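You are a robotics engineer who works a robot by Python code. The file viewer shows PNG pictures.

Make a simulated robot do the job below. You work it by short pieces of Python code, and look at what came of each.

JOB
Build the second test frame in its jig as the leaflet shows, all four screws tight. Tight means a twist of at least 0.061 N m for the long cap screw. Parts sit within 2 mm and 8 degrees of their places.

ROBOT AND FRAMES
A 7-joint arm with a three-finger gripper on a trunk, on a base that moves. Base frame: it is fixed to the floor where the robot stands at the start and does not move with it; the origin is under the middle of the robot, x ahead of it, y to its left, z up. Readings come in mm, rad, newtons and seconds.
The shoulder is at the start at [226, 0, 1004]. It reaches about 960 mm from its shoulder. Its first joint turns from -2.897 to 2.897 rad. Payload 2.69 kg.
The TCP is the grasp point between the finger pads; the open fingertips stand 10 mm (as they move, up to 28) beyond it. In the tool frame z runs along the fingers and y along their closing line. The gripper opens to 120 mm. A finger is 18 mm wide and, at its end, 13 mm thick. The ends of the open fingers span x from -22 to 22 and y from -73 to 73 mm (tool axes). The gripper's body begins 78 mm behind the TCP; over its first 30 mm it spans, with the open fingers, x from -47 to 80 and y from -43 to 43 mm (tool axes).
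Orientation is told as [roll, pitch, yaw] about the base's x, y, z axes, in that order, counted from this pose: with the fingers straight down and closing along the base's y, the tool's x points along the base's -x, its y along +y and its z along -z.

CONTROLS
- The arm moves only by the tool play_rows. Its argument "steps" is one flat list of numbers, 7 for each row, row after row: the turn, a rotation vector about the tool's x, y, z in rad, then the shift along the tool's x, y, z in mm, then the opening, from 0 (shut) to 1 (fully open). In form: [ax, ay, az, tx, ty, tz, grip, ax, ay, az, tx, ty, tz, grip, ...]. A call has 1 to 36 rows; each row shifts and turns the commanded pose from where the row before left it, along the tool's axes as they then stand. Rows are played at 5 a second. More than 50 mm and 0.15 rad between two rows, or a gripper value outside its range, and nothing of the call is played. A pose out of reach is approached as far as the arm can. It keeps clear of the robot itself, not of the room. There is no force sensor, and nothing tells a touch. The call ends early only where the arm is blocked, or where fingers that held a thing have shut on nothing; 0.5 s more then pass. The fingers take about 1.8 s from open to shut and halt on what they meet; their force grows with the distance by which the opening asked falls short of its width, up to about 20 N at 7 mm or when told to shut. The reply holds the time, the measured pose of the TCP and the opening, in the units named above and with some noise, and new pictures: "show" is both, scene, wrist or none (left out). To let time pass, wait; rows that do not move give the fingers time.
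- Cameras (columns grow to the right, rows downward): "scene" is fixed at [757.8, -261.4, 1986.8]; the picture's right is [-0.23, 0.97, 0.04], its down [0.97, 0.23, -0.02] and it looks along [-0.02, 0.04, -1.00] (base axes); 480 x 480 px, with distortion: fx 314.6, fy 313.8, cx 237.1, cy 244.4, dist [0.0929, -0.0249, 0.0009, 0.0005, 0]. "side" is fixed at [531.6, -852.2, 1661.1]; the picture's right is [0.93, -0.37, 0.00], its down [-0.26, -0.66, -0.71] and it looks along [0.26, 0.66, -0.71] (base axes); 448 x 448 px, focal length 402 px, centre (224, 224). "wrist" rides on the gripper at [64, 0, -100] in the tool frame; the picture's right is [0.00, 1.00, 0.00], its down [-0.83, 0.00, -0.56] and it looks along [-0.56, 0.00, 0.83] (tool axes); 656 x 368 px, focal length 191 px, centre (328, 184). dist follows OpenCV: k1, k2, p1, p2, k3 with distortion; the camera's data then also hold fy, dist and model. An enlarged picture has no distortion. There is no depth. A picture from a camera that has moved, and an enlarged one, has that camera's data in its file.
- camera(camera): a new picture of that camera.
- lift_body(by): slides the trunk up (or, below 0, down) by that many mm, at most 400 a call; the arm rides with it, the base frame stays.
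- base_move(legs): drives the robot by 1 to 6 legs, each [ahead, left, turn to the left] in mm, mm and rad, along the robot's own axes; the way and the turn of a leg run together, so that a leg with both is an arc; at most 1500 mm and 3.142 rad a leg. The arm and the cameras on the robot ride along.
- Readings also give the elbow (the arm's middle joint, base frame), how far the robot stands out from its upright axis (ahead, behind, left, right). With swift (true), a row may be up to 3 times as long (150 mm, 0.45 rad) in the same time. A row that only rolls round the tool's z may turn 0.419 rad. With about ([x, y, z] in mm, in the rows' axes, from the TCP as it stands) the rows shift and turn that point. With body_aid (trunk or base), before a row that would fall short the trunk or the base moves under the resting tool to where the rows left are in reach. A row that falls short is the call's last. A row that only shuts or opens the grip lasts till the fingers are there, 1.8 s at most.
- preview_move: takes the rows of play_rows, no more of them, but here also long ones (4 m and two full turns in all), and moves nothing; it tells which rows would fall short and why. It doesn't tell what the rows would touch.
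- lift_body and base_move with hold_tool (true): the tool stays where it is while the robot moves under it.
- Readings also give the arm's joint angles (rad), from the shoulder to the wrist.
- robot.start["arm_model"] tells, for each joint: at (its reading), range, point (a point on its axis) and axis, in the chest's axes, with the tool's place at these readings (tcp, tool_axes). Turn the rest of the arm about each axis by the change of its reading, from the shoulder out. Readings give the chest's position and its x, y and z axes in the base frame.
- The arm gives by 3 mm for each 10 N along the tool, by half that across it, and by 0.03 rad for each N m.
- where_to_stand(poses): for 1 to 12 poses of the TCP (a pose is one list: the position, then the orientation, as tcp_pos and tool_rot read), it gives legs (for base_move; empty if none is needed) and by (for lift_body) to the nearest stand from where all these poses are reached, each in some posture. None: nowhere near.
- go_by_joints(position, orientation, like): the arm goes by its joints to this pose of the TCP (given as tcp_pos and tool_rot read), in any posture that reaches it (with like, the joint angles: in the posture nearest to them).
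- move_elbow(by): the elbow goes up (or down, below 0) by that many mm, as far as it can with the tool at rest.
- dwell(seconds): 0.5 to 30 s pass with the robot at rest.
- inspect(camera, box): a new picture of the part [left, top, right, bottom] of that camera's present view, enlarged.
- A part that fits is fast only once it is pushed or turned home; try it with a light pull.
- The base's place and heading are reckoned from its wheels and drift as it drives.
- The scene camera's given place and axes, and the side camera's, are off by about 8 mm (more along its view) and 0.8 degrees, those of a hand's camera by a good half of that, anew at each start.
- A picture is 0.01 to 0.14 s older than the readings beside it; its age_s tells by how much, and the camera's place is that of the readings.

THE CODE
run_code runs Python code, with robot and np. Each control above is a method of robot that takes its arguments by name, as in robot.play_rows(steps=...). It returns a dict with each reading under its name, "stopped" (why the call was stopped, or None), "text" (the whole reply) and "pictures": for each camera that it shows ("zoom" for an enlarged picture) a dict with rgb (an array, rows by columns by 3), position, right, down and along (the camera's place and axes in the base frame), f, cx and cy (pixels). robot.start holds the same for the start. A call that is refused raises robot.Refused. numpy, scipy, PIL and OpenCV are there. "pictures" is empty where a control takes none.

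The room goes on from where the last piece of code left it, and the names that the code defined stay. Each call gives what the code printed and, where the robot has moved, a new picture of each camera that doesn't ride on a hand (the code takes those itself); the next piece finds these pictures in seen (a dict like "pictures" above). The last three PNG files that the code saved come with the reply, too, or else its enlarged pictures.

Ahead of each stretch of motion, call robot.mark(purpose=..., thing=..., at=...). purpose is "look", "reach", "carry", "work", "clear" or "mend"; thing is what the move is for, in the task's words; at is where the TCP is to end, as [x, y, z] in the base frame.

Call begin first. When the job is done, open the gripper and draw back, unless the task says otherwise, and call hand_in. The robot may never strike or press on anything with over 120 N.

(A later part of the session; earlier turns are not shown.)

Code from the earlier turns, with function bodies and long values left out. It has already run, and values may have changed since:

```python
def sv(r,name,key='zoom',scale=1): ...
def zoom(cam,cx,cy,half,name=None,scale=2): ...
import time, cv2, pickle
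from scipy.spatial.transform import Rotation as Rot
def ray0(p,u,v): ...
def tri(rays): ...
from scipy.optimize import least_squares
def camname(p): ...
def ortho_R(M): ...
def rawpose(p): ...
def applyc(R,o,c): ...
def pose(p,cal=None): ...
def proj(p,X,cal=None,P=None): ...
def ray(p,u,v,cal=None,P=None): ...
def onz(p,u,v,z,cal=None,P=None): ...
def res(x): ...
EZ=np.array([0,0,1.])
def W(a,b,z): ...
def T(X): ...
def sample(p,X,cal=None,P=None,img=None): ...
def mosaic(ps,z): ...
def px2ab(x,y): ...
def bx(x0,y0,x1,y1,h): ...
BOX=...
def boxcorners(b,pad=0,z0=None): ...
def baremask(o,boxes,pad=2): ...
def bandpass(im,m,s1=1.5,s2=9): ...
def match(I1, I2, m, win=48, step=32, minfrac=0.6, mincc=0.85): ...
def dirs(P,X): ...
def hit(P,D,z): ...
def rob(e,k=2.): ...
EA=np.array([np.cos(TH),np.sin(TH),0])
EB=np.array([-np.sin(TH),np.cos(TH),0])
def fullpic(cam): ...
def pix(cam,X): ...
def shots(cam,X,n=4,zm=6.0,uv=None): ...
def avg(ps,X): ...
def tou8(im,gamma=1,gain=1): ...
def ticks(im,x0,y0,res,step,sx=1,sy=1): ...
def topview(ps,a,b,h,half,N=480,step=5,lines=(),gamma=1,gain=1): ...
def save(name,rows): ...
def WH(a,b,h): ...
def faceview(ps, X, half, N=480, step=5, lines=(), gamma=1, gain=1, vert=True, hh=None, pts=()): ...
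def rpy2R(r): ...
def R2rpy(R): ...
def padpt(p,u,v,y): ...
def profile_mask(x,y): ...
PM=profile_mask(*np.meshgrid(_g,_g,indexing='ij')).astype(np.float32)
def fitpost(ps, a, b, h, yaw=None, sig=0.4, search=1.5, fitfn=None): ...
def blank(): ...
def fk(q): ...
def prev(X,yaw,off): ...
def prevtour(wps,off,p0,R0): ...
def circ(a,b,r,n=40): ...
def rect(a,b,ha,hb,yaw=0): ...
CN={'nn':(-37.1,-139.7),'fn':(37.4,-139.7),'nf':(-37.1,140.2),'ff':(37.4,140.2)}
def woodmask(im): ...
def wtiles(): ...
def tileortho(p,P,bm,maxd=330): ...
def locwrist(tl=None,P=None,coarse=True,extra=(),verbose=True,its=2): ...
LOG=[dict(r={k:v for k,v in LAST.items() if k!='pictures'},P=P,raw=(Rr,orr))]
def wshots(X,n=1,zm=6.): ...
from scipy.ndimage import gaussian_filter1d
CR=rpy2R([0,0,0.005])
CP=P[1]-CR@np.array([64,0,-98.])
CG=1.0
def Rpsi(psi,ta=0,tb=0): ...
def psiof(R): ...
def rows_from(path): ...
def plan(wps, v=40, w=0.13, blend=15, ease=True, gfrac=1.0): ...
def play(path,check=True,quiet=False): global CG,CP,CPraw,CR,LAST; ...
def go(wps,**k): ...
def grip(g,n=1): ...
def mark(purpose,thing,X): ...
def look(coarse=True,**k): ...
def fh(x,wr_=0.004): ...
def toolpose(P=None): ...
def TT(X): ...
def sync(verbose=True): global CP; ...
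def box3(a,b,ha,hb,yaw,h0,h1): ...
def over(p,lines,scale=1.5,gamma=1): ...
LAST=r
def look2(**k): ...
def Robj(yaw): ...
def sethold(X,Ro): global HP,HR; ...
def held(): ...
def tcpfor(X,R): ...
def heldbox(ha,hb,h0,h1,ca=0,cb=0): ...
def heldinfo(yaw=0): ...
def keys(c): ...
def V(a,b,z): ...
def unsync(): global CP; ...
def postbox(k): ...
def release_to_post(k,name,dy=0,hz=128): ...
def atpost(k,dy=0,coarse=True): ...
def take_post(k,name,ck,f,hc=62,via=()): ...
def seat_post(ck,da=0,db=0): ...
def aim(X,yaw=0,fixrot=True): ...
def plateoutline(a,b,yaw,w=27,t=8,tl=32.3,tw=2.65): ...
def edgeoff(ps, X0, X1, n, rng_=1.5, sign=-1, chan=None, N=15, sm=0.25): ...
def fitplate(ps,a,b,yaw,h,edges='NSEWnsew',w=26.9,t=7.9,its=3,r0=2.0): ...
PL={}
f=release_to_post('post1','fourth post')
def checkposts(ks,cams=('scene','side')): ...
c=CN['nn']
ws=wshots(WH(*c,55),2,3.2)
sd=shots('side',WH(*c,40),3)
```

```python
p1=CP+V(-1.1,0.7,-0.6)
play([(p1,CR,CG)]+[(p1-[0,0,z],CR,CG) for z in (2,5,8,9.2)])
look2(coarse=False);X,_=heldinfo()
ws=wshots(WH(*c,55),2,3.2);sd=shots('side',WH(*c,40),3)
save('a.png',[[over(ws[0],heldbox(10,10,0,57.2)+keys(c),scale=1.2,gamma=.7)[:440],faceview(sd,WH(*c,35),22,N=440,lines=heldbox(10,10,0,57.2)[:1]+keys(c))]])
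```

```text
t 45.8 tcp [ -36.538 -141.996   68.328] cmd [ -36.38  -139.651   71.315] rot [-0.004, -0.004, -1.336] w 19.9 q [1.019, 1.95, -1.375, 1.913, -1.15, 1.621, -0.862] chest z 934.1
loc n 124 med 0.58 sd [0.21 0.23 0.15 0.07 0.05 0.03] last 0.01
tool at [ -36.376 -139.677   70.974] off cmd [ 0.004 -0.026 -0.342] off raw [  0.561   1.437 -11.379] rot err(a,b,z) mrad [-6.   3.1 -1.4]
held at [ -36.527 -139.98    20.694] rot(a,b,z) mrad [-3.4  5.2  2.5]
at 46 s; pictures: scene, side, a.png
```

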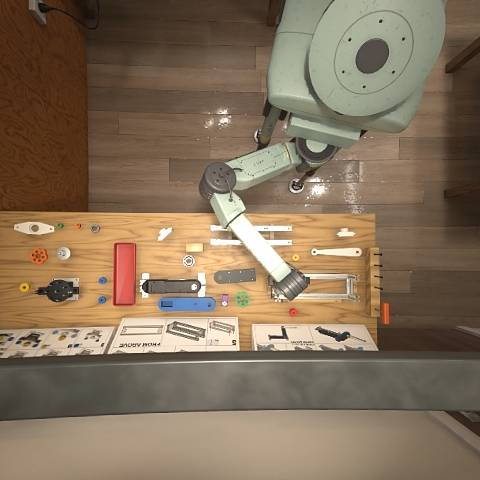

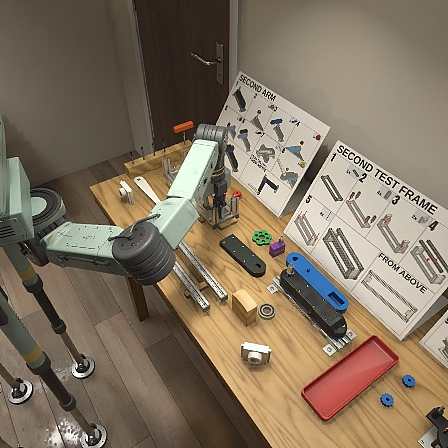

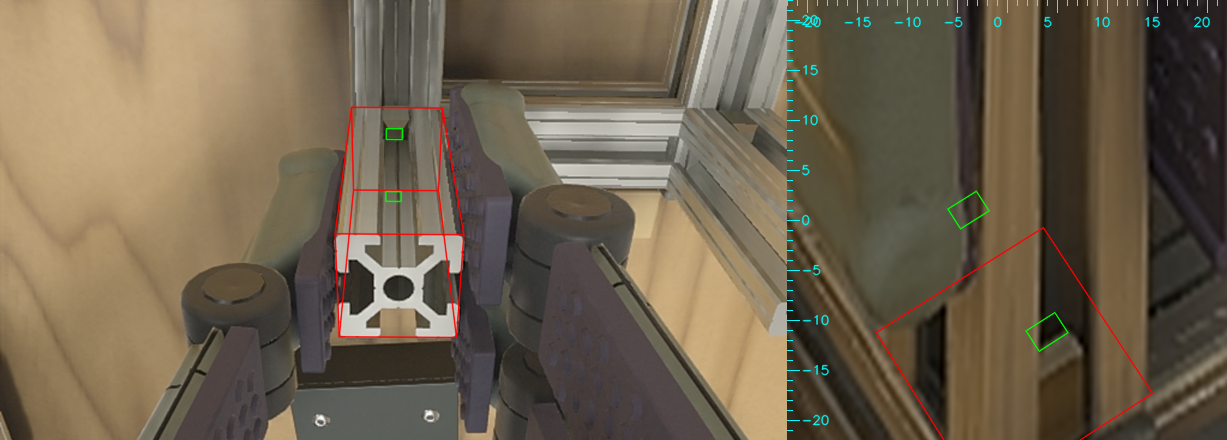

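```python
p1=CP+V(-0.8,0.45,-0.2)
play([(p1,CR,CG),(p1-[0,0,.6],CR,CG),(p1-[0,0,2],CR,CG)])
look2(coarse=False);X,_=heldinfo();postbox('nn')
ims=[]
for k in PL:
    s_=shots('scene',WH(*PL[k][:2],50),4);f_=fitplate(s_,*PL[k][:3],55.7);PL[k]=f_;print(k,f_)
    e1=V(np.cos(f_[2]),np.sin(f_[2]),0);e2=V(-np.sin(f_[2]),np.cos(f_[2]),0);t=np.linspace(0,2*np.pi,50)
    Ls=[WH(*f_[:2],37)-e2*d+r_*(np.outer(np.cos(t),e1)+np.outer(np.sin(t),EZ)) for d,r_ in((7.85,15.8),(19.5,15.8),(19.5,9))]
    sd=shots('side',WH(*PL[k][:2],40),3)
    ims+=[faceview(s_,WH(*f_[:2],40),36,N=350,step=20,lines=Ls,vert=False),faceview(sd,WH(*f_[:2],35),36,N=350,step=20,lines=Ls,vert=False)]
save('a.png',[ims])
```

```text
t 46.7 tcp [ -37.619 -140.919   67.928] cmd [ -37.176 -139.227   68.774] rot [-0.001, -0.004, -1.336] w 19.9 q [1.019, 1.95, -1.375, 1.918, -1.15, 1.618, -0.857] chest z 934.2
loc n 125 med 0.61 sd [0.2  0.23 0.15 0.07 0.05 0.03] last 0.02
tool at [ -37.188 -138.702   70.381] off cmd [-0.012  0.525  1.608] off raw [ 0.549  1.963 -9.771] rot err(a,b,z) mrad [-5.3  0.2 -1.7]
held at [ -37.192 -138.971   20.101] rot(a,b,z) mrad [-2.7  2.3  2.2]
plate1 [-192.081 -539.668   -0.806   53.1     15.7  ]
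plate2 [-193.846  113.174   -1.54    53.      15.567]
at 47 s; pictures: scene, side, a.png
```

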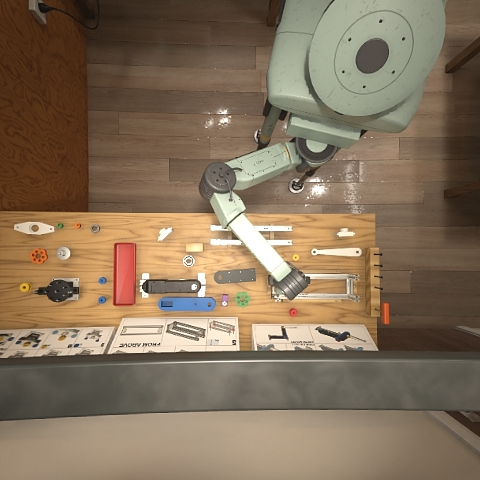

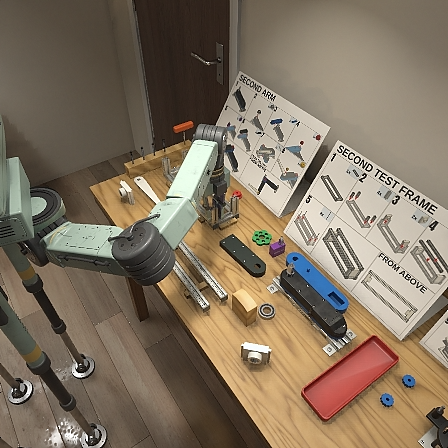

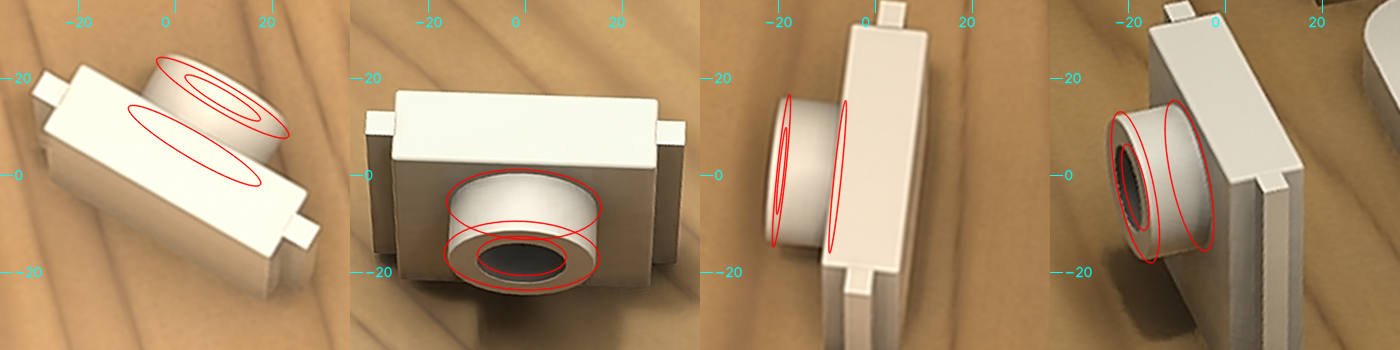

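```python
def platetcp(a,b,yaw,h): return WH(a,b,h)-6.3*V(-np.sin(yaw),np.cos(yaw),0)
def plate3(X,Ro,hs=(0,55.7)):
    r=plateoutline(0,0,0,26.6,7.85);return [X+np.c_[r,np.full(len(r),h)]@Ro.T for h in hs]
def atplate(k,coarse=True):
    a,b,y=PL[k][:3];look2(coarse=coarse)
    ws=wshots(WH(a,b,45),2,2.2);f=fitplate(ws,a,b,y,55.7);print(f)
    R,p=toolpose();print('plate top in tool',R.T@(WH(f[0],f[1],55.7)-p), f[2]-psiof(R))
    save('a.png',[over(ws[0],plate3(WH(f[0],f[1],0),Robj(f[2])),scale=1.5,gamma=.8)]);return f
mark('clear','fourth post',CP+[0,0,60]);grip(0.42)
OFF=np.array([0.3,2.5,-11]);unsync();t=TT(CP);a,b,y=PL['plate1'][:3]
mark('reach','first plate',platetcp(a,b,y,46))
go([(WH(t[0],t[1],114),),(WH(t[0],t[1],136),),(platetcp(a,b,y,120),Rpsi(y)),(platetcp(a,b,y,46),)],v=40,blend=11)
f=atplate('plate1')
checkposts(['nn','fn'])
```

```text
t 47.7 tcp [ -36.102 -140.146   67.028] cmd [ -37.188 -138.702   70.381] rot [-0.003, -0.004, -1.336] w 50.4 q [1.019, 1.948, -1.377, 1.918, -1.15, 1.618, -0.857] chest z 934.1
t 51.4 tcp [-198.339 -545.538   42.228] cmd [-196.628 -544.028   46.   ] rot [-0.003, -0.001, -0.579] w 50.4 q [1.599, 1.787, -1.435, 1.463, -1.37, 1.724, -2.665] chest z 934.0
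loc n 125 med 0.42 sd [0.41 0.36 0.18 0.08 0.09 0.03] last 0.02
tool at [-199.026 -542.875   44.762] off cmd [-2.397  1.153 -1.238] off raw [ -2.097   3.653 -12.238] rot err(a,b,z) mrad [-3.3 -2.5 -3.6]
[-192.353 -539.79    -0.803   53.35    14.992]
plate top in tool [ -2.411   6.956 -10.931] 0.00739579741448626
nn (-37.1, -139.7) [array([ -37.119, -139.084,   -0.002,    0.79 ]), array([ -37.244, -139.067,    0.002,    0.906])]
fn (37.4, -139.7) [array([  37.044, -139.316,    0.004,    0.881]), array([  37.011, -139.34 ,    0.003,    0.87 ])]
at 51 s; pictures: scene, side, a.png
```

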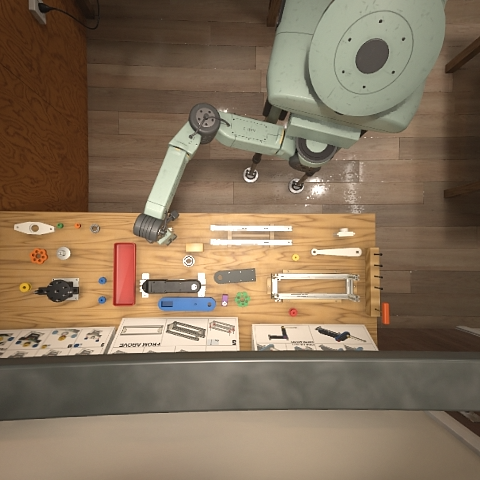

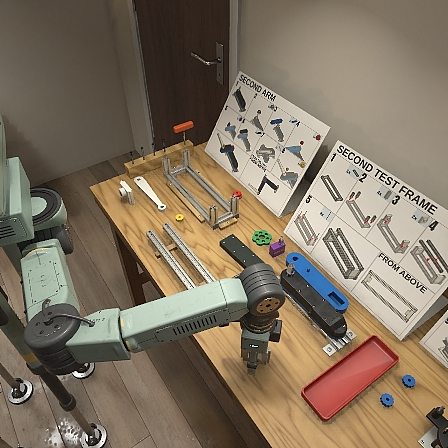

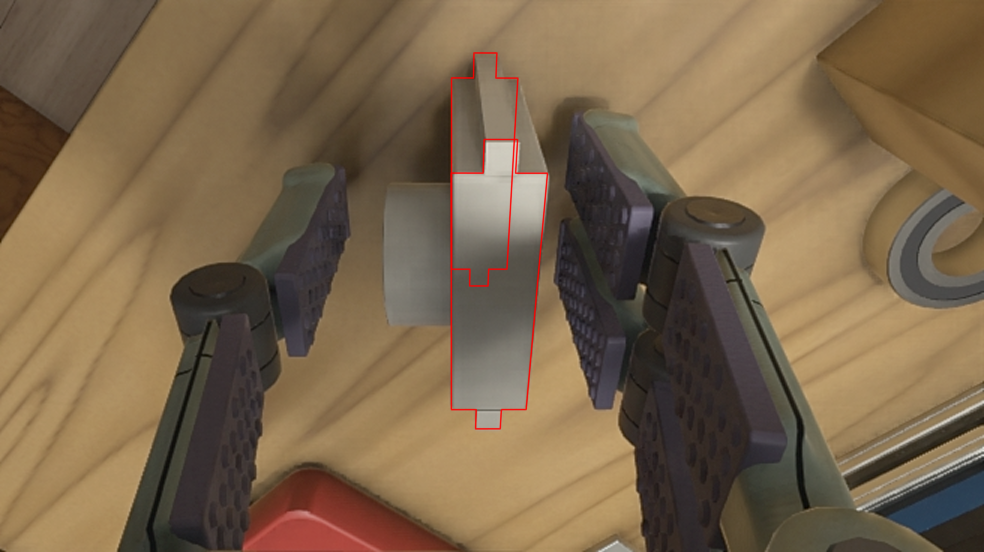

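```python
def edgefit(items,X,Ro,prior=(.05,.05,.05,5,5,5),ranges=(1.2,.7,.4,.3),step=1.0,verbose=True,sig=0.08):
    # items: (picture, segments in the thing's frame); returns the refined pose
    X0,R0_=X.copy(),Ro.copy();x=np.zeros(6);pr=np.array(prior,float)
    def po(x): return X0+R0_@x[3:],R0_@Rot.from_rotvec(x[:3]).as_matrix()
    for rg in ranges:
        X,Ro=po(x);data=[]
        for p,segs in items:
            pts=[];dr=[]
            for s0,s1 in segs:
                s0=np.array(s0,float);s1=np.array(s1,float);L=np.linalg.norm(s1-s0);n=int(np.clip(L/step,3,20))
                pts+=[s0+(s1-s0)*u for u in (np.arange(n)+.5)/n];dr+=[(s1-s0)/L]*n
            pts=np.array(pts);dr=np.array(dr);Pw=X+pts@Ro.T
            uv=proj(p,Pw);t=proj(p,Pw+dr@Ro.T*.1)-uv;t/=np.linalg.norm(t,axis=1)[:,None];n=np.c_[-t[:,1],t[:,0]]
            Rc,oc=pose(p);ppm=p['f']/((Pw-oc)@Rc[:,2]);rp=np.maximum(rg*ppm,1.0);s_=np.arange(-rp.max()-3,rp.max()+3,.125)
            im=np.sqrt(p['rgb'].astype(np.float32));g=0
            for o in(-1,0,1):
                Q=(uv[:,None]+s_[None,:,None]*n[:,None]+o*t[:,None]-.5).astype(np.float32);g=g+cv2.remap(im,Q[...,0],Q[...,1],cv2.INTER_CUBIC)/3
            d=np.linalg.norm(gaussian_filter1d(g,5,axis=1,order=1),axis=2)*8
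            pk=np.zeros_like(d);pk[:,1:-1]=d[:,1:-1]*((d[:,1:-1]>=d[:,2:])&(d[:,1:-1]>=d[:,:-2]));pk[np.abs(s_)[None]>rp[:,None]]=0
            j=pk.argmax(1);hh,ww=im.shape[:2];ok=(pk.max(1)>0.12)&(uv[:,0]>3)&(uv[:,0]<ww-3)&(uv[:,1]>3)&(uv[:,1]<hh-3)
            data.append((p,(Rc,oc),pts[ok],(uv+s_[j][:,None]*n)[ok],n[ok],np.maximum(ppm*sig,.3)[ok]))
        def f(x):
            X,Ro=po(x);return np.r_[np.concatenate([((proj(p,X+pts@Ro.T,P=P)-q)*n).sum(1)/w for p,P,pts,q,n,w in data])]
        for k in range(4):
            w_=1/np.sqrt(1+(f(x)/(1.0 if k or rg<1 else 8))**2)
            o=least_squares(lambda x:np.r_[f(x)*w_*.5,x/pr],x,x_scale=[.01]*3+[1]*3);x=o.x
    e=f(x)
    if verbose: print('edgefit n',len(e),'inl',round(float((np.abs(e)<1.5).mean()),2),'d',np.round(x*[1e3,1e3,1e3,1,1,1],2),'sd',np.round(np.sqrt(np.diag(np.linalg.inv(o.jac.T@o.jac)))*[1e3,1e3,1e3,1,1,1],2))
    return po(x)
def polysegs(r,h,idx=None,trim=.5):
    out=[]
    for i in (range(len(r)-1) if idx is None else idx):
        p0,p1=np.r_[r[i],h],np.r_[r[i+1],h];d=(p1-p0)/np.linalg.norm(p1-p0);out.append((p0+d*trim,p1-d*trim))
    return out
_r=plateoutline(0,0,0,26.6,7.85,32.2,2.65)
PSEG_TOP=polysegs(_r,55.7);PSEG=PSEG_TOP+polysegs(_r,0,[7,9,11])+[((-26.6,7.85,1),(-26.6,7.85,15)),((-32.2,2.65,1),(-32.2,2.65,50)),((-32.2,-2.65,1),(-32.2,-2.65,50))]
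play([(CP+CR@[-1.3,0.4,0],CR,0),(CP+CR@[-1.3,0.4,0],CR,0)]);
if LAST['grip_width']>30: grip(0)
look2(coarse=False)
ws=wshots(WH(a,b,45),2,2.5);sd=shots('side',WH(a,b,40),1)
R,p=toolpose();X0=WH(f[0],f[1],0);X0=X0+R[:,1]*(6.3-R[:,1]@(X0-p))
X,Ro=edgefit([(w,PSEG) for w in ws],X0,Robj(psiof(R)),prior=(.02,.003,.03,2,2,.1))
sethold(X,Ro);print(HP);heldinfo(y)
save('a.png',[[over(ws[0],plate3(X,Ro),scale=1.4,gamma=.8)[:510],faceview(sd,WH(a,b,30),40,N=510,lines=plate3(X,Ro),vert=False,step=20)]])
```

```text
t 52.2 tcp [-197.017 -546.466   43.228] cmd [-197.837 -543.537   44.762] rot [-0.001, -0.001, -0.579] w 28.9 q [1.595, 1.787, -1.435, 1.454, -1.37, 1.726, -2.67] chest z 934.0
loc n 149 med 0.44 sd [0.34 0.3  0.17 0.07 0.07 0.03] last 0.03
tool at [-197.888 -543.876   45.698] off cmd [-0.051 -0.34   0.936] off raw [ -2.149   3.313 -11.302] rot err(a,b,z) mrad [-3.9 -2.9 -3.6]
edgefit n 259 inl 0.81 d [-1.05 -3.05  0.32 -0.09  0.13 -0.04] sd [0.95 1.06 0.83 0.06 0.05 0.07]
[-0.551  6.433 45.733]
held at [-192.718 -540.02    -0.036] rot(a,b,z) mrad [-2.9 -1.3 -3.3]
at 52 s; pictures: scene, side, a.png
```

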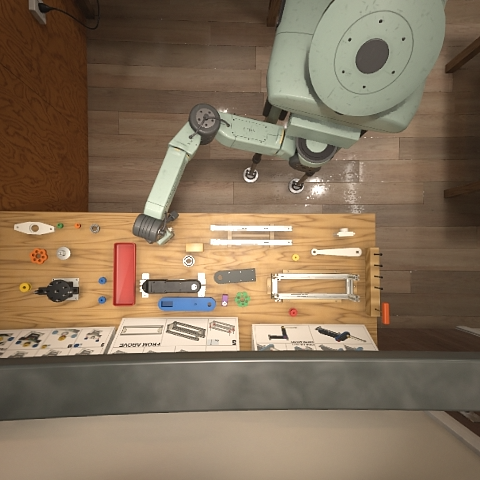

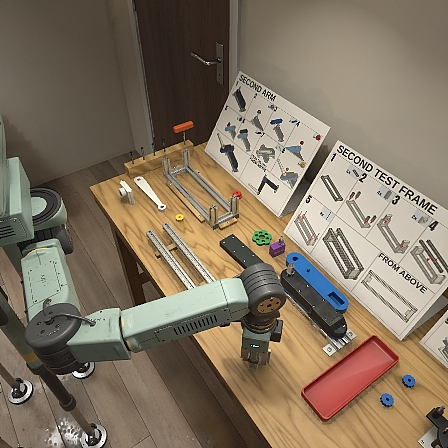

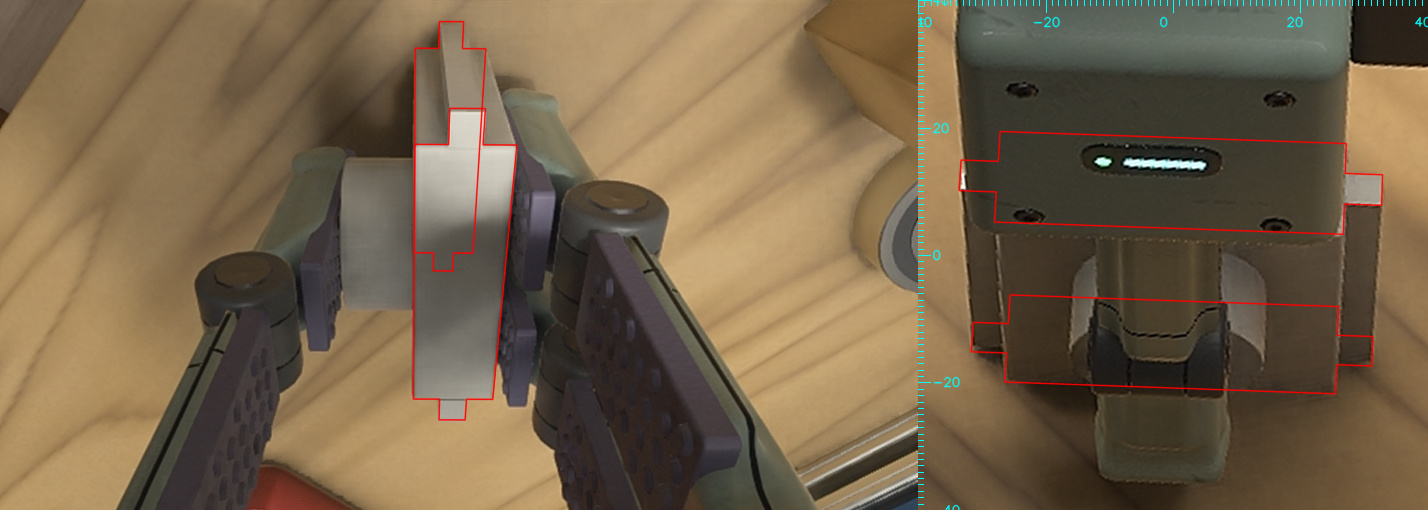

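```python
def soft(wps,tail=(3.5,2,1),**k):
    # a flowing path whose last millimetres, straight down, are slow
    wps=list(wps);q=wps[-1];wps[-1]=(q[0]+[0,0,sum(tail)],)+tuple(q[1:]);path=plan(wps,**k)
    for d in tail: path.append((path[-1][0]-[0,0,d],)+path[-1][1:])
    return path
BOX['plate1']=BOX['plate1'][:4]+(0.1,)
tg=np.array([-0.09,-139.2,-np.pi-0.0035]);Rn=Rpsi(-np.pi);OFF=np.array([0.5,1.8,-10.5]);unsync()
mark('carry','first plate',tcpfor(WH(tg[0],tg[1],20),Rn))
play(soft([(CP+[0,0,80],),(tcpfor(WH(tg[0],tg[1],112),Rn),Rn),(tcpfor(WH(tg[0],tg[1],82),Rn),)],v=40,w=.145,blend=12))
look2();X,Ro=heldinfo(tg[2])
def postline(a,b,y=0,h=77.2):
    cs,_=cv2.findContours((PM>.5).astype(np.uint8),cv2.RETR_LIST,cv2.CHAIN_APPROX_SIMPLE);out=[]
    for c_ in cs:
        q=cv2.approxPolyDP(c_,2,True)[:,0,:]*0.05-14;q=np.vstack([q,q[:1]]);out.append((WH(a,b,h)+np.c_[q,np.zeros(len(q))]@Robj(y).T,(0,255,0)))
    return out
def platehover(posts,refit=True):
    X,Ro=held();ws=wshots(X+[0,0,40],2,2.4);sd=shots('side',X,3)
    if refit:
        X,Ro=edgefit([(w,PSEG) for w in ws],X,Ro,prior=(.01,.003,.01,.5,.5,.1));sethold(X,Ro);heldinfo(tg[2])
    Ls=plate3(X,Ro,(0,))+sum([postline(*q) for q in posts],[])
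    w6=wshots(X-Ro[:,0]*33,2,6)
    save('a.png',[[over(w6[0],Ls,scale=1.3,gamma=.8)[:478,100:760],faceview(sd,X,50,N=760,hh=31.45,lines=Ls,vert=False,step=20)]])
PN=[(-37.2,-139.07,0),(37.02,-139.33,0.003)]
platehover(PN)
```

```text
t 57.3 tcp [  -0.719 -134.309  124.228] cmd [   0.461 -132.767  127.733] rot [0.001, 0.002, -2.916] w 28.9 q [0.906, 1.995, -1.333, 1.709, -1.112, 1.724, 0.667] chest z 932.9
loc n 315 med 0.53 sd [0.12 0.08 0.03 0.03 0.04 0.01] last 0.01
tool at [   0.205 -132.953  126.867] off cmd [-0.256 -0.186 -0.866] off raw [  0.244   1.614 -11.366] rot err(a,b,z) mrad [ 0.1  0.5 -1.5]
held at [  -0.377 -139.381   81.133] rot(a,b,z) mrad [ 0.5 -1.3  2.3]
edgefit n 278 inl 0.76 d [ 1.7   2.95 -2.03  0.15  0.01 -0.01] sd [0.95 1.14 0.83 0.07 0.05 0.08]
held at [  -0.527 -139.395   81.128] rot(a,b,z) mrad [-1.2 -4.3  0.3]
at 57 s; pictures: scene, side, a.png
```

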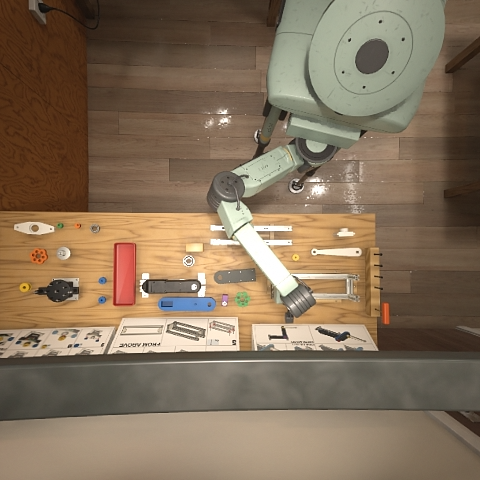

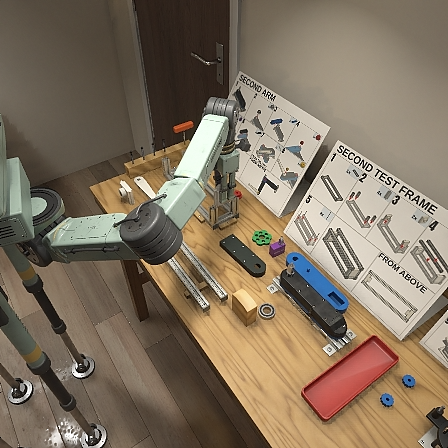

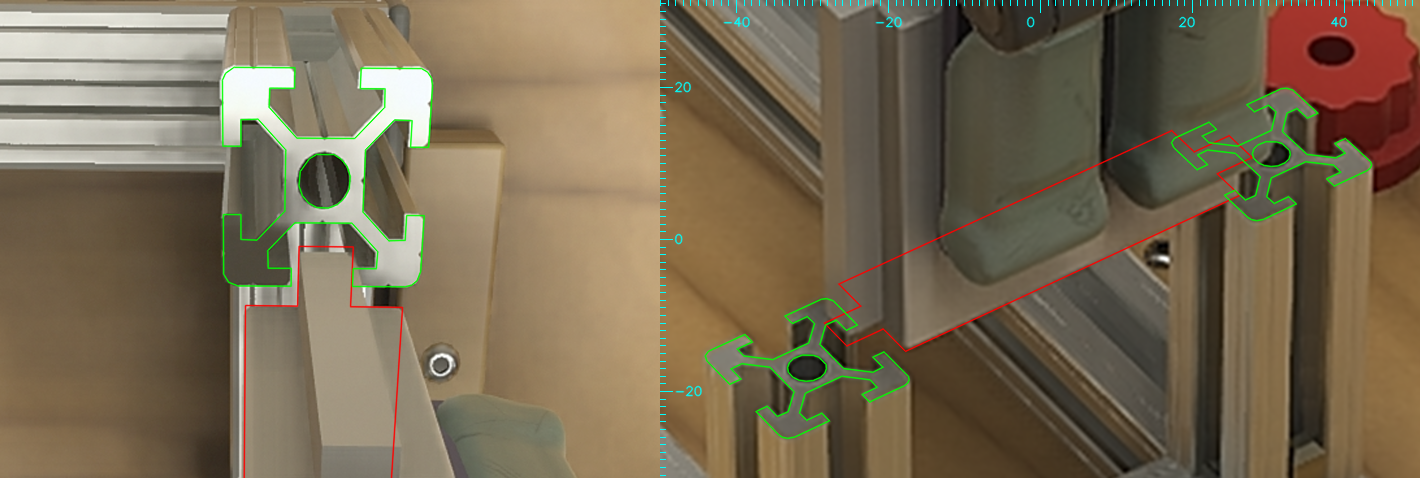

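```python
def creep(q,n):
    # n equal small rows to the pose q
    rv=Rot.from_matrix(q[1]@CR.T).as_rotvec()
    return [(CP+(q[0]-CP)*u,Rot.from_rotvec(rv*u).as_matrix()@CR,CG) for u in (np.arange(n)+1)/n]
play(creep(aim(WH(tg[0]-.05,tg[1],78.0),tg[2],None),2))
look2(coarse=False);heldinfo(tg[2]);platehover(PN,False)
```

```text
t 58.1 tcp [   0.891 -133.147  121.428] cmd [   0.592 -132.758  123.739] rot [0.001, 0.002, -2.916] w 28.9 q [0.904, 1.993, -1.339, 1.71, -1.115, 1.721, 0.668] chest z 932.9
loc n 309 med 0.46 sd [0.12 0.08 0.03 0.03 0.04 0.01] last 0.01
tool at [   0.549 -133.088  124.131] off cmd [-0.043 -0.331  0.392] off raw [  0.201   1.283 -10.974] rot err(a,b,z) mrad [ 0.   0.2 -5.2]
held at [  -0.193 -139.532   78.393] rot(a,b,z) mrad [-1.3 -4.6 -3.4]
at 58 s; pictures: scene, side, a.png
```

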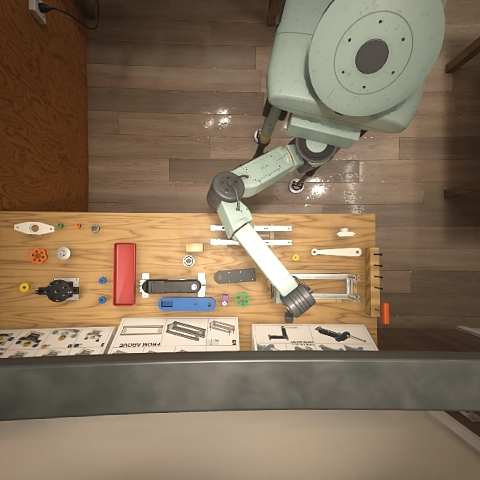

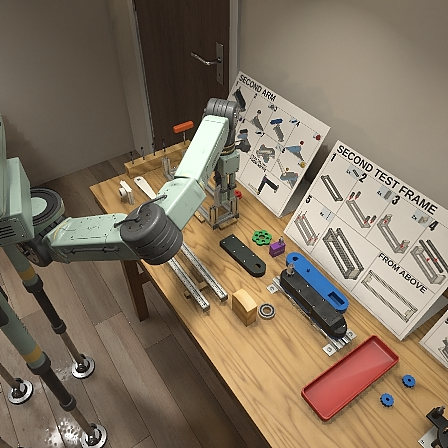

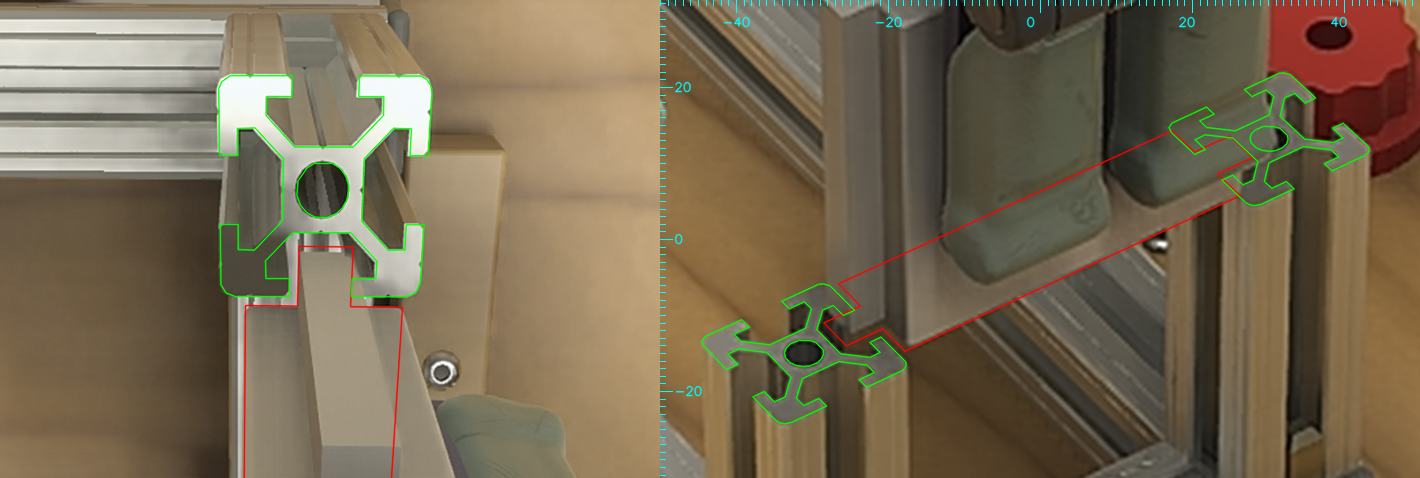

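```python
p1=CP+V(0.05,0.5,-1.2)
play([(p1-[0,0,z],CR,CG) for z in (0,1.5,3,4.8)])
look2(coarse=False);heldinfo(tg[2]);platehover(PN,False)
```

```text
t 59.0 tcp [  -0.335 -133.988  120.628] cmd [   0.599 -132.588  118.131] rot [0.001, 0.009, -2.913] w 28.9 q [0.906, 1.991, -1.339, 1.721, -1.122, 1.712, 0.674] chest z 933.1
loc n 309 med 0.58 sd [0.13 0.08 0.03 0.03 0.04 0.01] last 0.02
tool at [   0.785 -131.898  122.478] off cmd [0.186 0.69  4.347] off raw [ 0.386  1.973 -6.627] rot err(a,b,z) mrad [-2.5 -6.8 -5. ]
held at [   0.364 -138.458   76.752] rot(a,b,z) mrad [ -3.8 -11.5  -3.2]
at 59 s; pictures: scene, side, a.png
```

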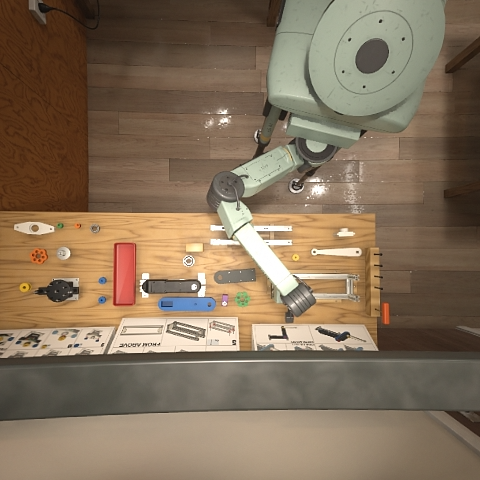

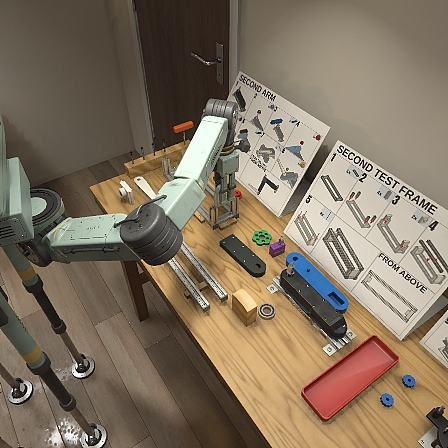

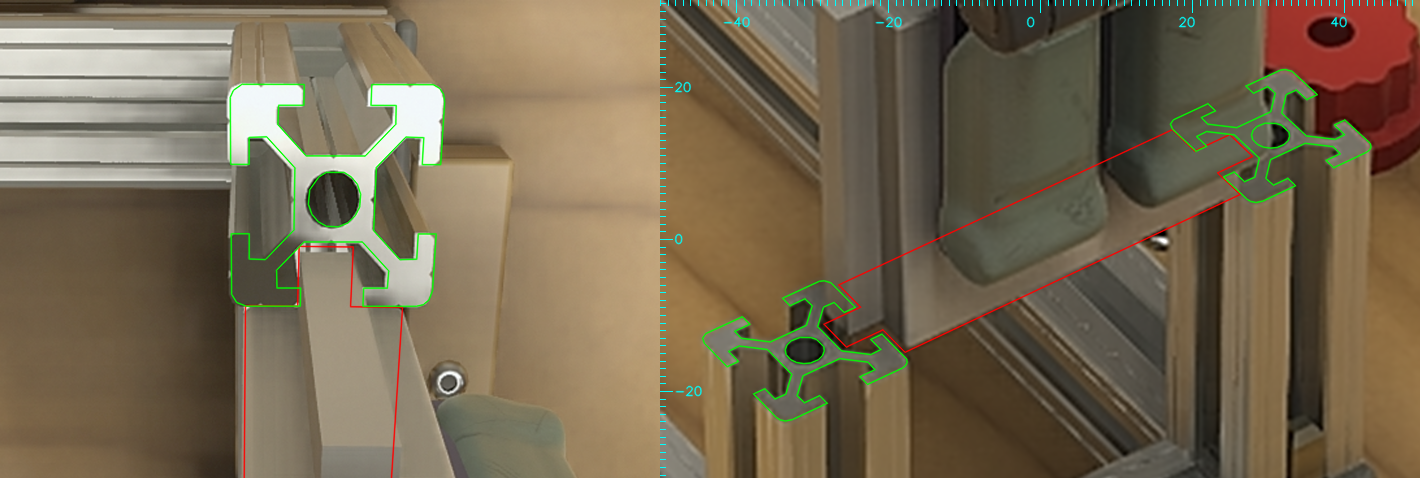

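```python
mark('mend','first plate',CP+[0,0,1])
p1=CP+V(0,0,4.4)
play([(p1,CR,CG),(p1+V(-.2,-.25,.6),CR,CG)])
look2(coarse=False);heldinfo(tg[2]);platehover(PN,True)
```

```text
t 59.6 tcp [   0.055 -134.08   120.828] cmd [   0.585 -132.148  127.478] rot [0.0, 0.004, -2.913] w 28.9 q [0.904, 1.993, -1.34, 1.714, -1.117, 1.717, 0.67] chest z 932.7
loc n 303 med 0.52 sd [0.13 0.08 0.03 0.03 0.04 0.01] last 0.02
tool at [   1.045 -131.998  122.697] off cmd [ 0.461  0.15  -4.782] off raw [  0.847   2.124 -11.409] rot err(a,b,z) mrad [-0.9 -0.7 -5.2]
held at [   0.343 -138.482   76.963] rot(a,b,z) mrad [-2.2 -5.4 -3.4]
edgefit n 269 inl 0.82 d [-2.    0.55 -1.71 -0.04 -0.1   0.  ] sd [0.99 1.11 0.87 0.06 0.05 0.08]
held at [   0.381 -138.381   76.964] rot(a,b,z) mrad [-0.2 -6.  -5.1]
at 60 s; pictures: scene, side, a.png
```

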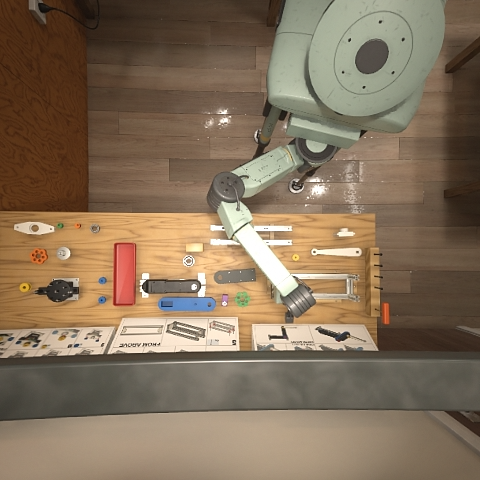

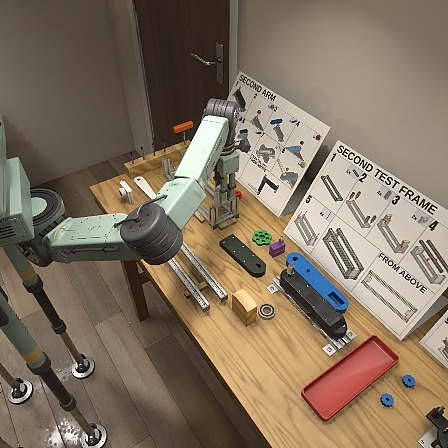

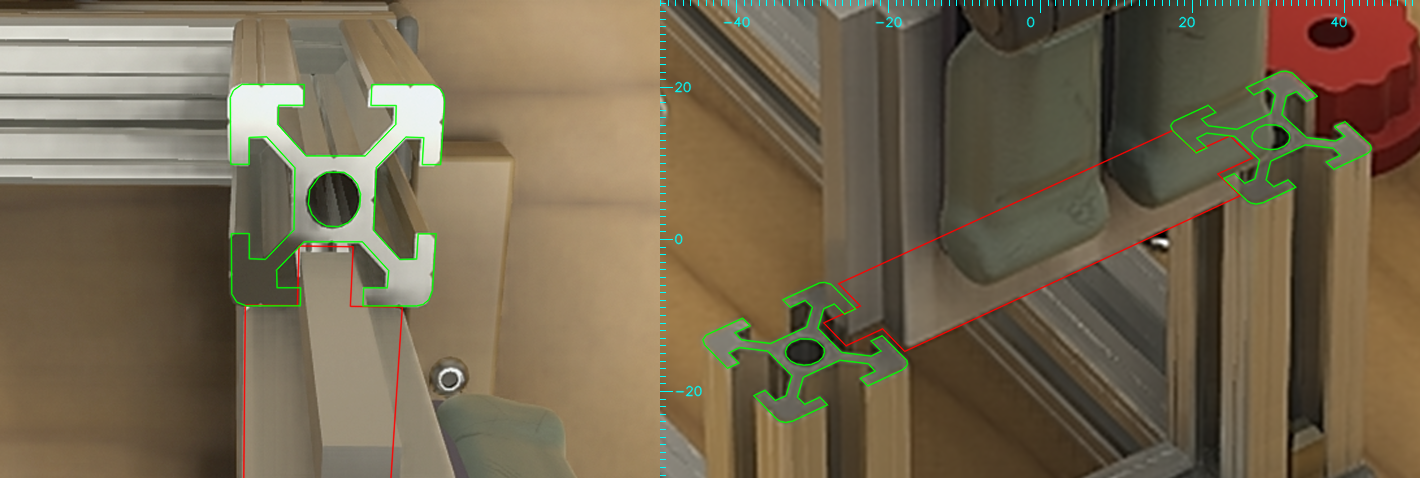

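```python
def fkw(l):
    r=l['r'];p,R,_=fk(r['joint angles']);Rc=np.array(r['chest axes']).T
    return np.array(r['chest position'])+Rc@p,Rc@R
for i,l in enumerate(LOG):
    R,p=toolpose(l['P']);pf,Rf=fkw(l);e=Rot.from_matrix(R@ortho_R(Rf).T).as_rotvec();ec=Rot.from_matrix(R@l['CR'].T).as_rotvec()
    print(i,np.round(TT(p)),'vis-cmd',np.round(T(p)-T(l['CPraw']),2),'fk-cmd',np.round(T(pf)-T(l['CPraw']),2),'vis-fk',np.round(T(p)-T(pf),2),'rd-vis',np.round(T(np.array(l['r']['tcp_pos']))-T(p),1),np.round(np.array([e@EA,e@EB,e[2]])*1e3,1),l['r']['chest position'])
allq=np.array([l['r']['joint angles'] for l in LOG]).ravel()
ss=np.linspace(.0014,.0022,40001);sc=np.abs(np.exp(2j*np.pi*allq[None]/ss[:,None]).mean(1));print(ss[sc.argmax()],sc.max())
blank()
```

```text
0 [-238.  219.  222.] vis-cmd [ 1.67  1.05 -9.08] fk-cmd [  0.3    0.18 -11.33] vis-fk [1.36 0.86 2.24] rd-vis [-0.4 -1.3 -3.1] [-0.6 -3.2 -0.2] [266.4, -68.5, 1003.3]
1 [-199.   30.  116.] vis-cmd [ 1.73  0.47 -9.42] fk-cmd [  0.16  -1.12 -11.63] vis-fk [1.57 1.59 2.21] rd-vis [-0.5 -1.1 -2.2] [-1.8 -0.3 -0.6] [266.8, -68.7, 1003.3]
2 [-202.   31.   51.] vis-cmd [ 0.95  2.46 -9.75] fk-cmd [ -0.22   0.69 -11.75] vis-fk [1.16 1.77 2.  ] rd-vis [-0.7 -2.4 -1.7] [-1.  -0.1 -0.4] [266.8, -68.8, 1003.3]
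3 [-201.   31.   51.] vis-cmd [ 1.6   1.65 -8.99] fk-cmd [  1.85  -1.24 -12.24] vis-fk [-0.26  2.88  3.26] rd-vis [-0.9 -1.5 -2.1] [ 1.2 -2.5 -0.3] [268.8, -69.5, 931.3]
4 [-227.  -47.   50.] vis-cmd [ 0.66  2.45 -9.77] fk-cmd [  1.74  -0.77 -13.12] vis-fk [-1.08  3.22  3.35] rd-vis [-0.1 -2.  -2.2] [-2.  -0.5  1.6] [268.8, -69.4, 931.3]
5 [-227.  -48.   50.] vis-cmd [ 0.59  2.02 -9.79] fk-cmd [  1.14  -0.83 -13.49] vis-fk [-0.55  2.85  3.7 ] rd-vis [-0.1 -1.8 -2.2] [-1.2 -0.7  1. ] [268.8, -69.5, 931.3]
6 [ 38. 141.  87.] vis-cmd [ 1.01  1.71 -8.55] fk-cmd [  0.74   0.51 -10.12] vis-fk [0.27 1.2  1.57] rd-vis [-0.3 -1.4 -2.3] [-1.5  0.8 -2.3] [267.9, -69.2, 934.1]
7 [ 38. 141.  70.] vis-cmd [ 1.58  1.38 -7.05] fk-cmd [ 1.57 -0.28 -8.86] vis-fk [0.01 1.66 1.81] rd-vis [-0.2 -1.9 -2.3] [-1.8  0.7 -0.6] [267.8, -69.2, 934.1]
8 [-107. -122.   52.] vis-cmd [ 0.94  3.36 -7.98] fk-cmd [  0.75   1.22 -10.19] vis-fk [0.19 2.14 2.22] rd-vis [-0.1 -1.8 -1.5] [-3.1 -1.  -2.1] [267.9, -69.1, 933.9]
9 [-107. -122.   52.] vis-cmd [ 1.08  3.22 -8.4 ] fk-cmd [  1.39   1.2  -10.19] vis-fk [-0.31  2.02  1.79] rd-vis [-0.1 -1.8 -1.5] [-3.3  1.2 -1.6] [267.9, -69.2, 933.9]
10 [-36. 141.  89.] vis-cmd [ 1.89  1.74 -9.14] fk-cmd [  1.62   0.28 -10.81] vis-fk [0.27 1.46 1.67] rd-vis [-1.5 -1.7 -2.4] [-3.1  0.7 -1. ] [268.0, -69.2, 934.2]
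11 [-37. 142.  72.] vis-cmd [ 1.8   1.53 -7.2 ] fk-cmd [ 1.84 -0.03 -9.  ] vis-fk [-0.04  1.56  1.8 ] rd-vis [-0.4 -1.6 -0.7] [-3.5  0.1  0.4] [267.6, -69.3, 934.4]
12 [ -81. -537.   48.] vis-cmd [ -0.52   2.49 -11.46] fk-cmd [  0.99  -0.45 -13.09] vis-fk [-1.51  2.94  1.64] rd-vis [ 1.4 -2.3 -2.1] [-3.1  2.6  1.2] [268.0, -69.2, 933.9]
13 [ -81. -537.   49.] vis-cmd [ -0.54   2.53 -11.09] fk-cmd [  0.97  -0.21 -13.  ] vis-fk [-1.51  2.75  1.9 ] rd-vis [ 1.4 -2.4 -2.2] [-3.9  2.3 -0.5] [267.9, -69.2, 933.9]
14 [  38. -141.   85.] vis-cmd [ 0.95  1.58 -9.55] fk-cmd [  1.38   0.21 -11.35] vis-fk [-0.43  1.37  1.79] rd-vis [ 0.8 -1.4 -2.7] [-3.4  0.2 -1.4] [267.9, -69.2, 933.9]
15 [  37. -139.   69.] vis-cmd [ 0.42  2.25 -7.43] fk-cmd [ 0.92 -0.13 -9.27] vis-fk [-0.51  2.38  1.83] rd-vis [-0.8 -1.9 -1.7] [-1.9  1.8 -0.4] [267.6, -69.2, 934.1]
16 [-125. -566.   50.] vis-cmd [  0.83   2.47 -11.12] fk-cmd [  1.43  -0.96 -13.09] vis-fk [-0.6   3.42  1.97] rd-vis [ 1.5 -3.4 -1.4] [-1.2 -1.2  0.9] [267.9, -69.1, 933.8]
17 [-125. -566.   50.] vis-cmd [  0.88   2.41 -11.22] fk-cmd [  1.98  -0.48 -12.41] vis-fk [-1.09  2.89  1.19] rd-vis [ 1.5 -3.3 -1.3] [-2.7  2.2 -0. ] [267.9, -69.2, 933.8]
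18 [ -39. -139.   86.] vis-cmd [ -1.25   2.57 -10.57] fk-cmd [ -0.99   0.21 -12.35] vis-fk [-0.26  2.37  1.78] rd-vis [-0.1 -1.7 -2.5] [-2.3  0.5 -0.7] [267.9, -69.2, 934.1]
19 [ -35. -140.   81.] vis-cmd [  0.56   1.46 -11.04] fk-cmd [  0.84  -0.81 -12.63] vis-fk [-0.29  2.28  1.59] rd-vis [-0.9 -1.4 -2. ] [-3.3  0.9  1.1] [267.9, -69.1, 934.1]
20 [ -36. -140.   71.] vis-cmd [  0.56   1.44 -11.38] fk-cmd [  0.64  -0.72 -13.27] vis-fk [-0.08  2.16  1.89] rd-vis [-0.2 -2.3 -2.6] [-2.2  1.1 -1.5] [267.9, -69.2, 934.1]
21 [ -37. -139.   70.] vis-cmd [ 0.55  1.96 -9.77] fk-cmd [  0.64   0.33 -11.59] vis-fk [-0.09  1.63  1.82] rd-vis [-0.4 -2.2 -2.5] [-1.9 -0.8 -1.3] [267.8, -69.2, 934.2]
22 [-199. -543.   45.] vis-cmd [ -2.1    3.65 -12.24] fk-cmd [ -0.35   1.09 -14.16] vis-fk [-1.75  2.56  1.93] rd-vis [ 0.7 -2.7 -2.5] [-0.6 -1.4 -0.5] [267.9, -69.2, 934.0]
23 [-198. -544.   46.] vis-cmd [ -2.15   3.31 -11.3 ] fk-cmd [ -0.89   0.38 -13.52] vis-fk [-1.26  2.93  2.22] rd-vis [ 0.9 -2.6 -2.5] [-2.6 -1.3 -0.8] [267.9, -69.1, 934.0]
24 [   0. -133.  127.] vis-cmd [  0.24   1.61 -11.37] fk-cmd [  0.47   0.14 -13.69] vis-fk [-0.23  1.48  2.32] rd-vis [-0.9 -1.4 -2.6] [-2.2  3.1  1.6] [268.1, -69.0, 932.9]
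25 [   1. -133.  124.] vis-cmd [  0.2    1.28 -10.97] fk-cmd [  0.76  -0.19 -13.38] vis-fk [-0.56  1.48  2.41] rd-vis [ 0.3 -0.1 -2.7] [-0.9  1.  -1. ] [268.1, -69.0, 932.9]
26 [   1. -132.  122.] vis-cmd [ 0.39  1.97 -6.63] fk-cmd [ 0.43  0.68 -9.04] vis-fk [-0.05  1.29  2.42] rd-vis [-1.1 -2.1 -1.8] [-1.1  2.2 -1.5] [267.7, -69.0, 933.1]
27 [   1. -132.  123.] vis-cmd [  0.85   2.12 -11.41] fk-cmd [  1.03   0.38 -13.54] vis-fk [-0.18  1.74  2.13] rd-vis [-1.  -2.1 -1.9] [-0.8  2.6 -1.9] [268.1, -69.0, 932.7]
0.0017453 0.49203260459478315
at 60 s; pictures: a.png
```

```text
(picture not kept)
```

```python
play([(CP+V(-.1,-.1,0.9),CR,CG),(CP+V(-.55,-.7,1.1),CR,CG)])
look2(coarse=False,its=2);heldinfo(tg[2]);platehover(PN,False)
```

```text
t 60.5 tcp [   0.444 -134.172  123.228] cmd [   0.495 -132.698  123.797] rot [0.0, 0.002, -2.913] w 28.9 q [0.906, 1.993, -1.337, 1.712, -1.115, 1.721, 0.668] chest z 932.9
loc n 307 med 0.48 sd [0.12 0.08 0.03 0.03 0.04 0.01] last 0.02
tool at [   0.315 -133.101  124.145] off cmd [-0.181 -0.403  0.349] off raw [  0.666   1.72  -11.06 ] rot err(a,b,z) mrad [ 0.3  0.5 -5.1]
held at [  -0.407 -139.432   78.406] rot(a,b,z) mrad [ 1.  -4.7 -5. ]
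at 60 s; pictures: scene, side, a.png
```

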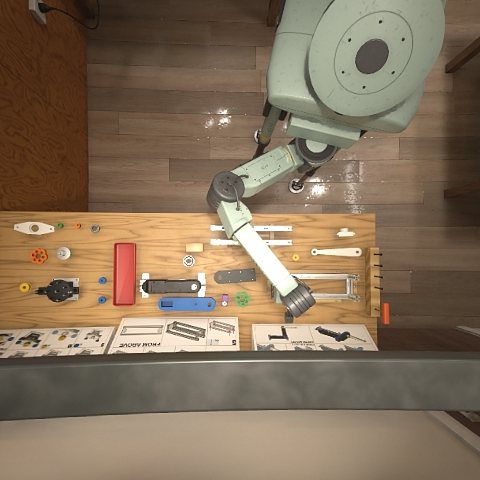

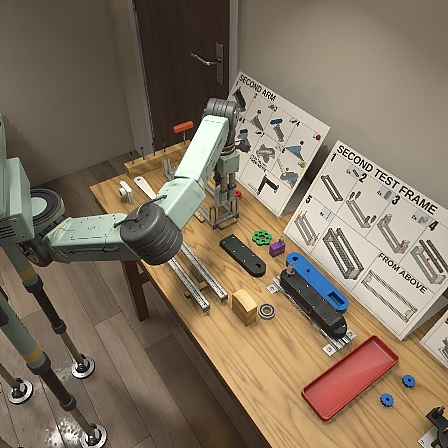

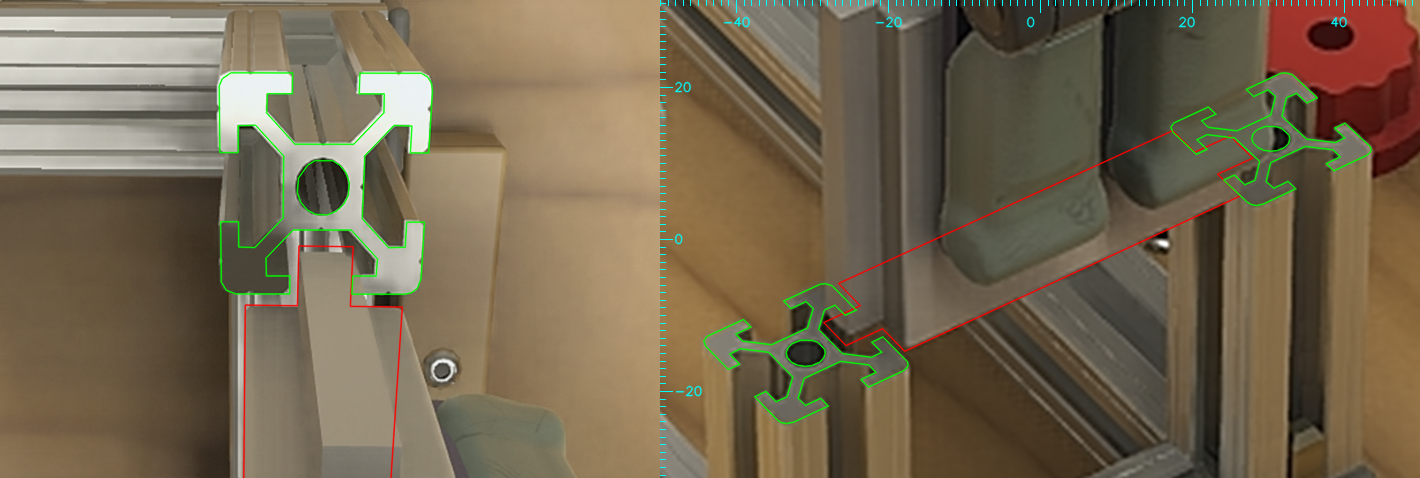

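```python
mark('carry','first plate',tcpfor(WH(tg[0],tg[1],20),CR))
play(creep((CP+V(.15,.1,-3.6),CR),5))
look2(coarse=False,its=2);heldinfo(tg[2]);platehover(PN,False)
```

```text
t 61.7 tcp [   0.186 -134.83   118.628] cmd [   0.465 -133.001  120.545] rot [0.0, 0.002, -2.913] w 28.9 q [0.908, 1.99, -1.342, 1.719, -1.119, 1.716, 0.67] chest z 932.9
loc n 294 med 0.54 sd [0.13 0.08 0.03 0.03 0.04 0.01] last 0.02
tool at [   0.223 -133.022  120.406] off cmd [-0.242 -0.021 -0.139] off raw [  0.424   1.7   -11.199] rot err(a,b,z) mrad [-0.3  0.5 -4.8]
held at [  -0.496 -139.377   74.67 ] rot(a,b,z) mrad [ 0.4 -4.8 -4.8]
at 62 s; pictures: scene, side, a.png
```

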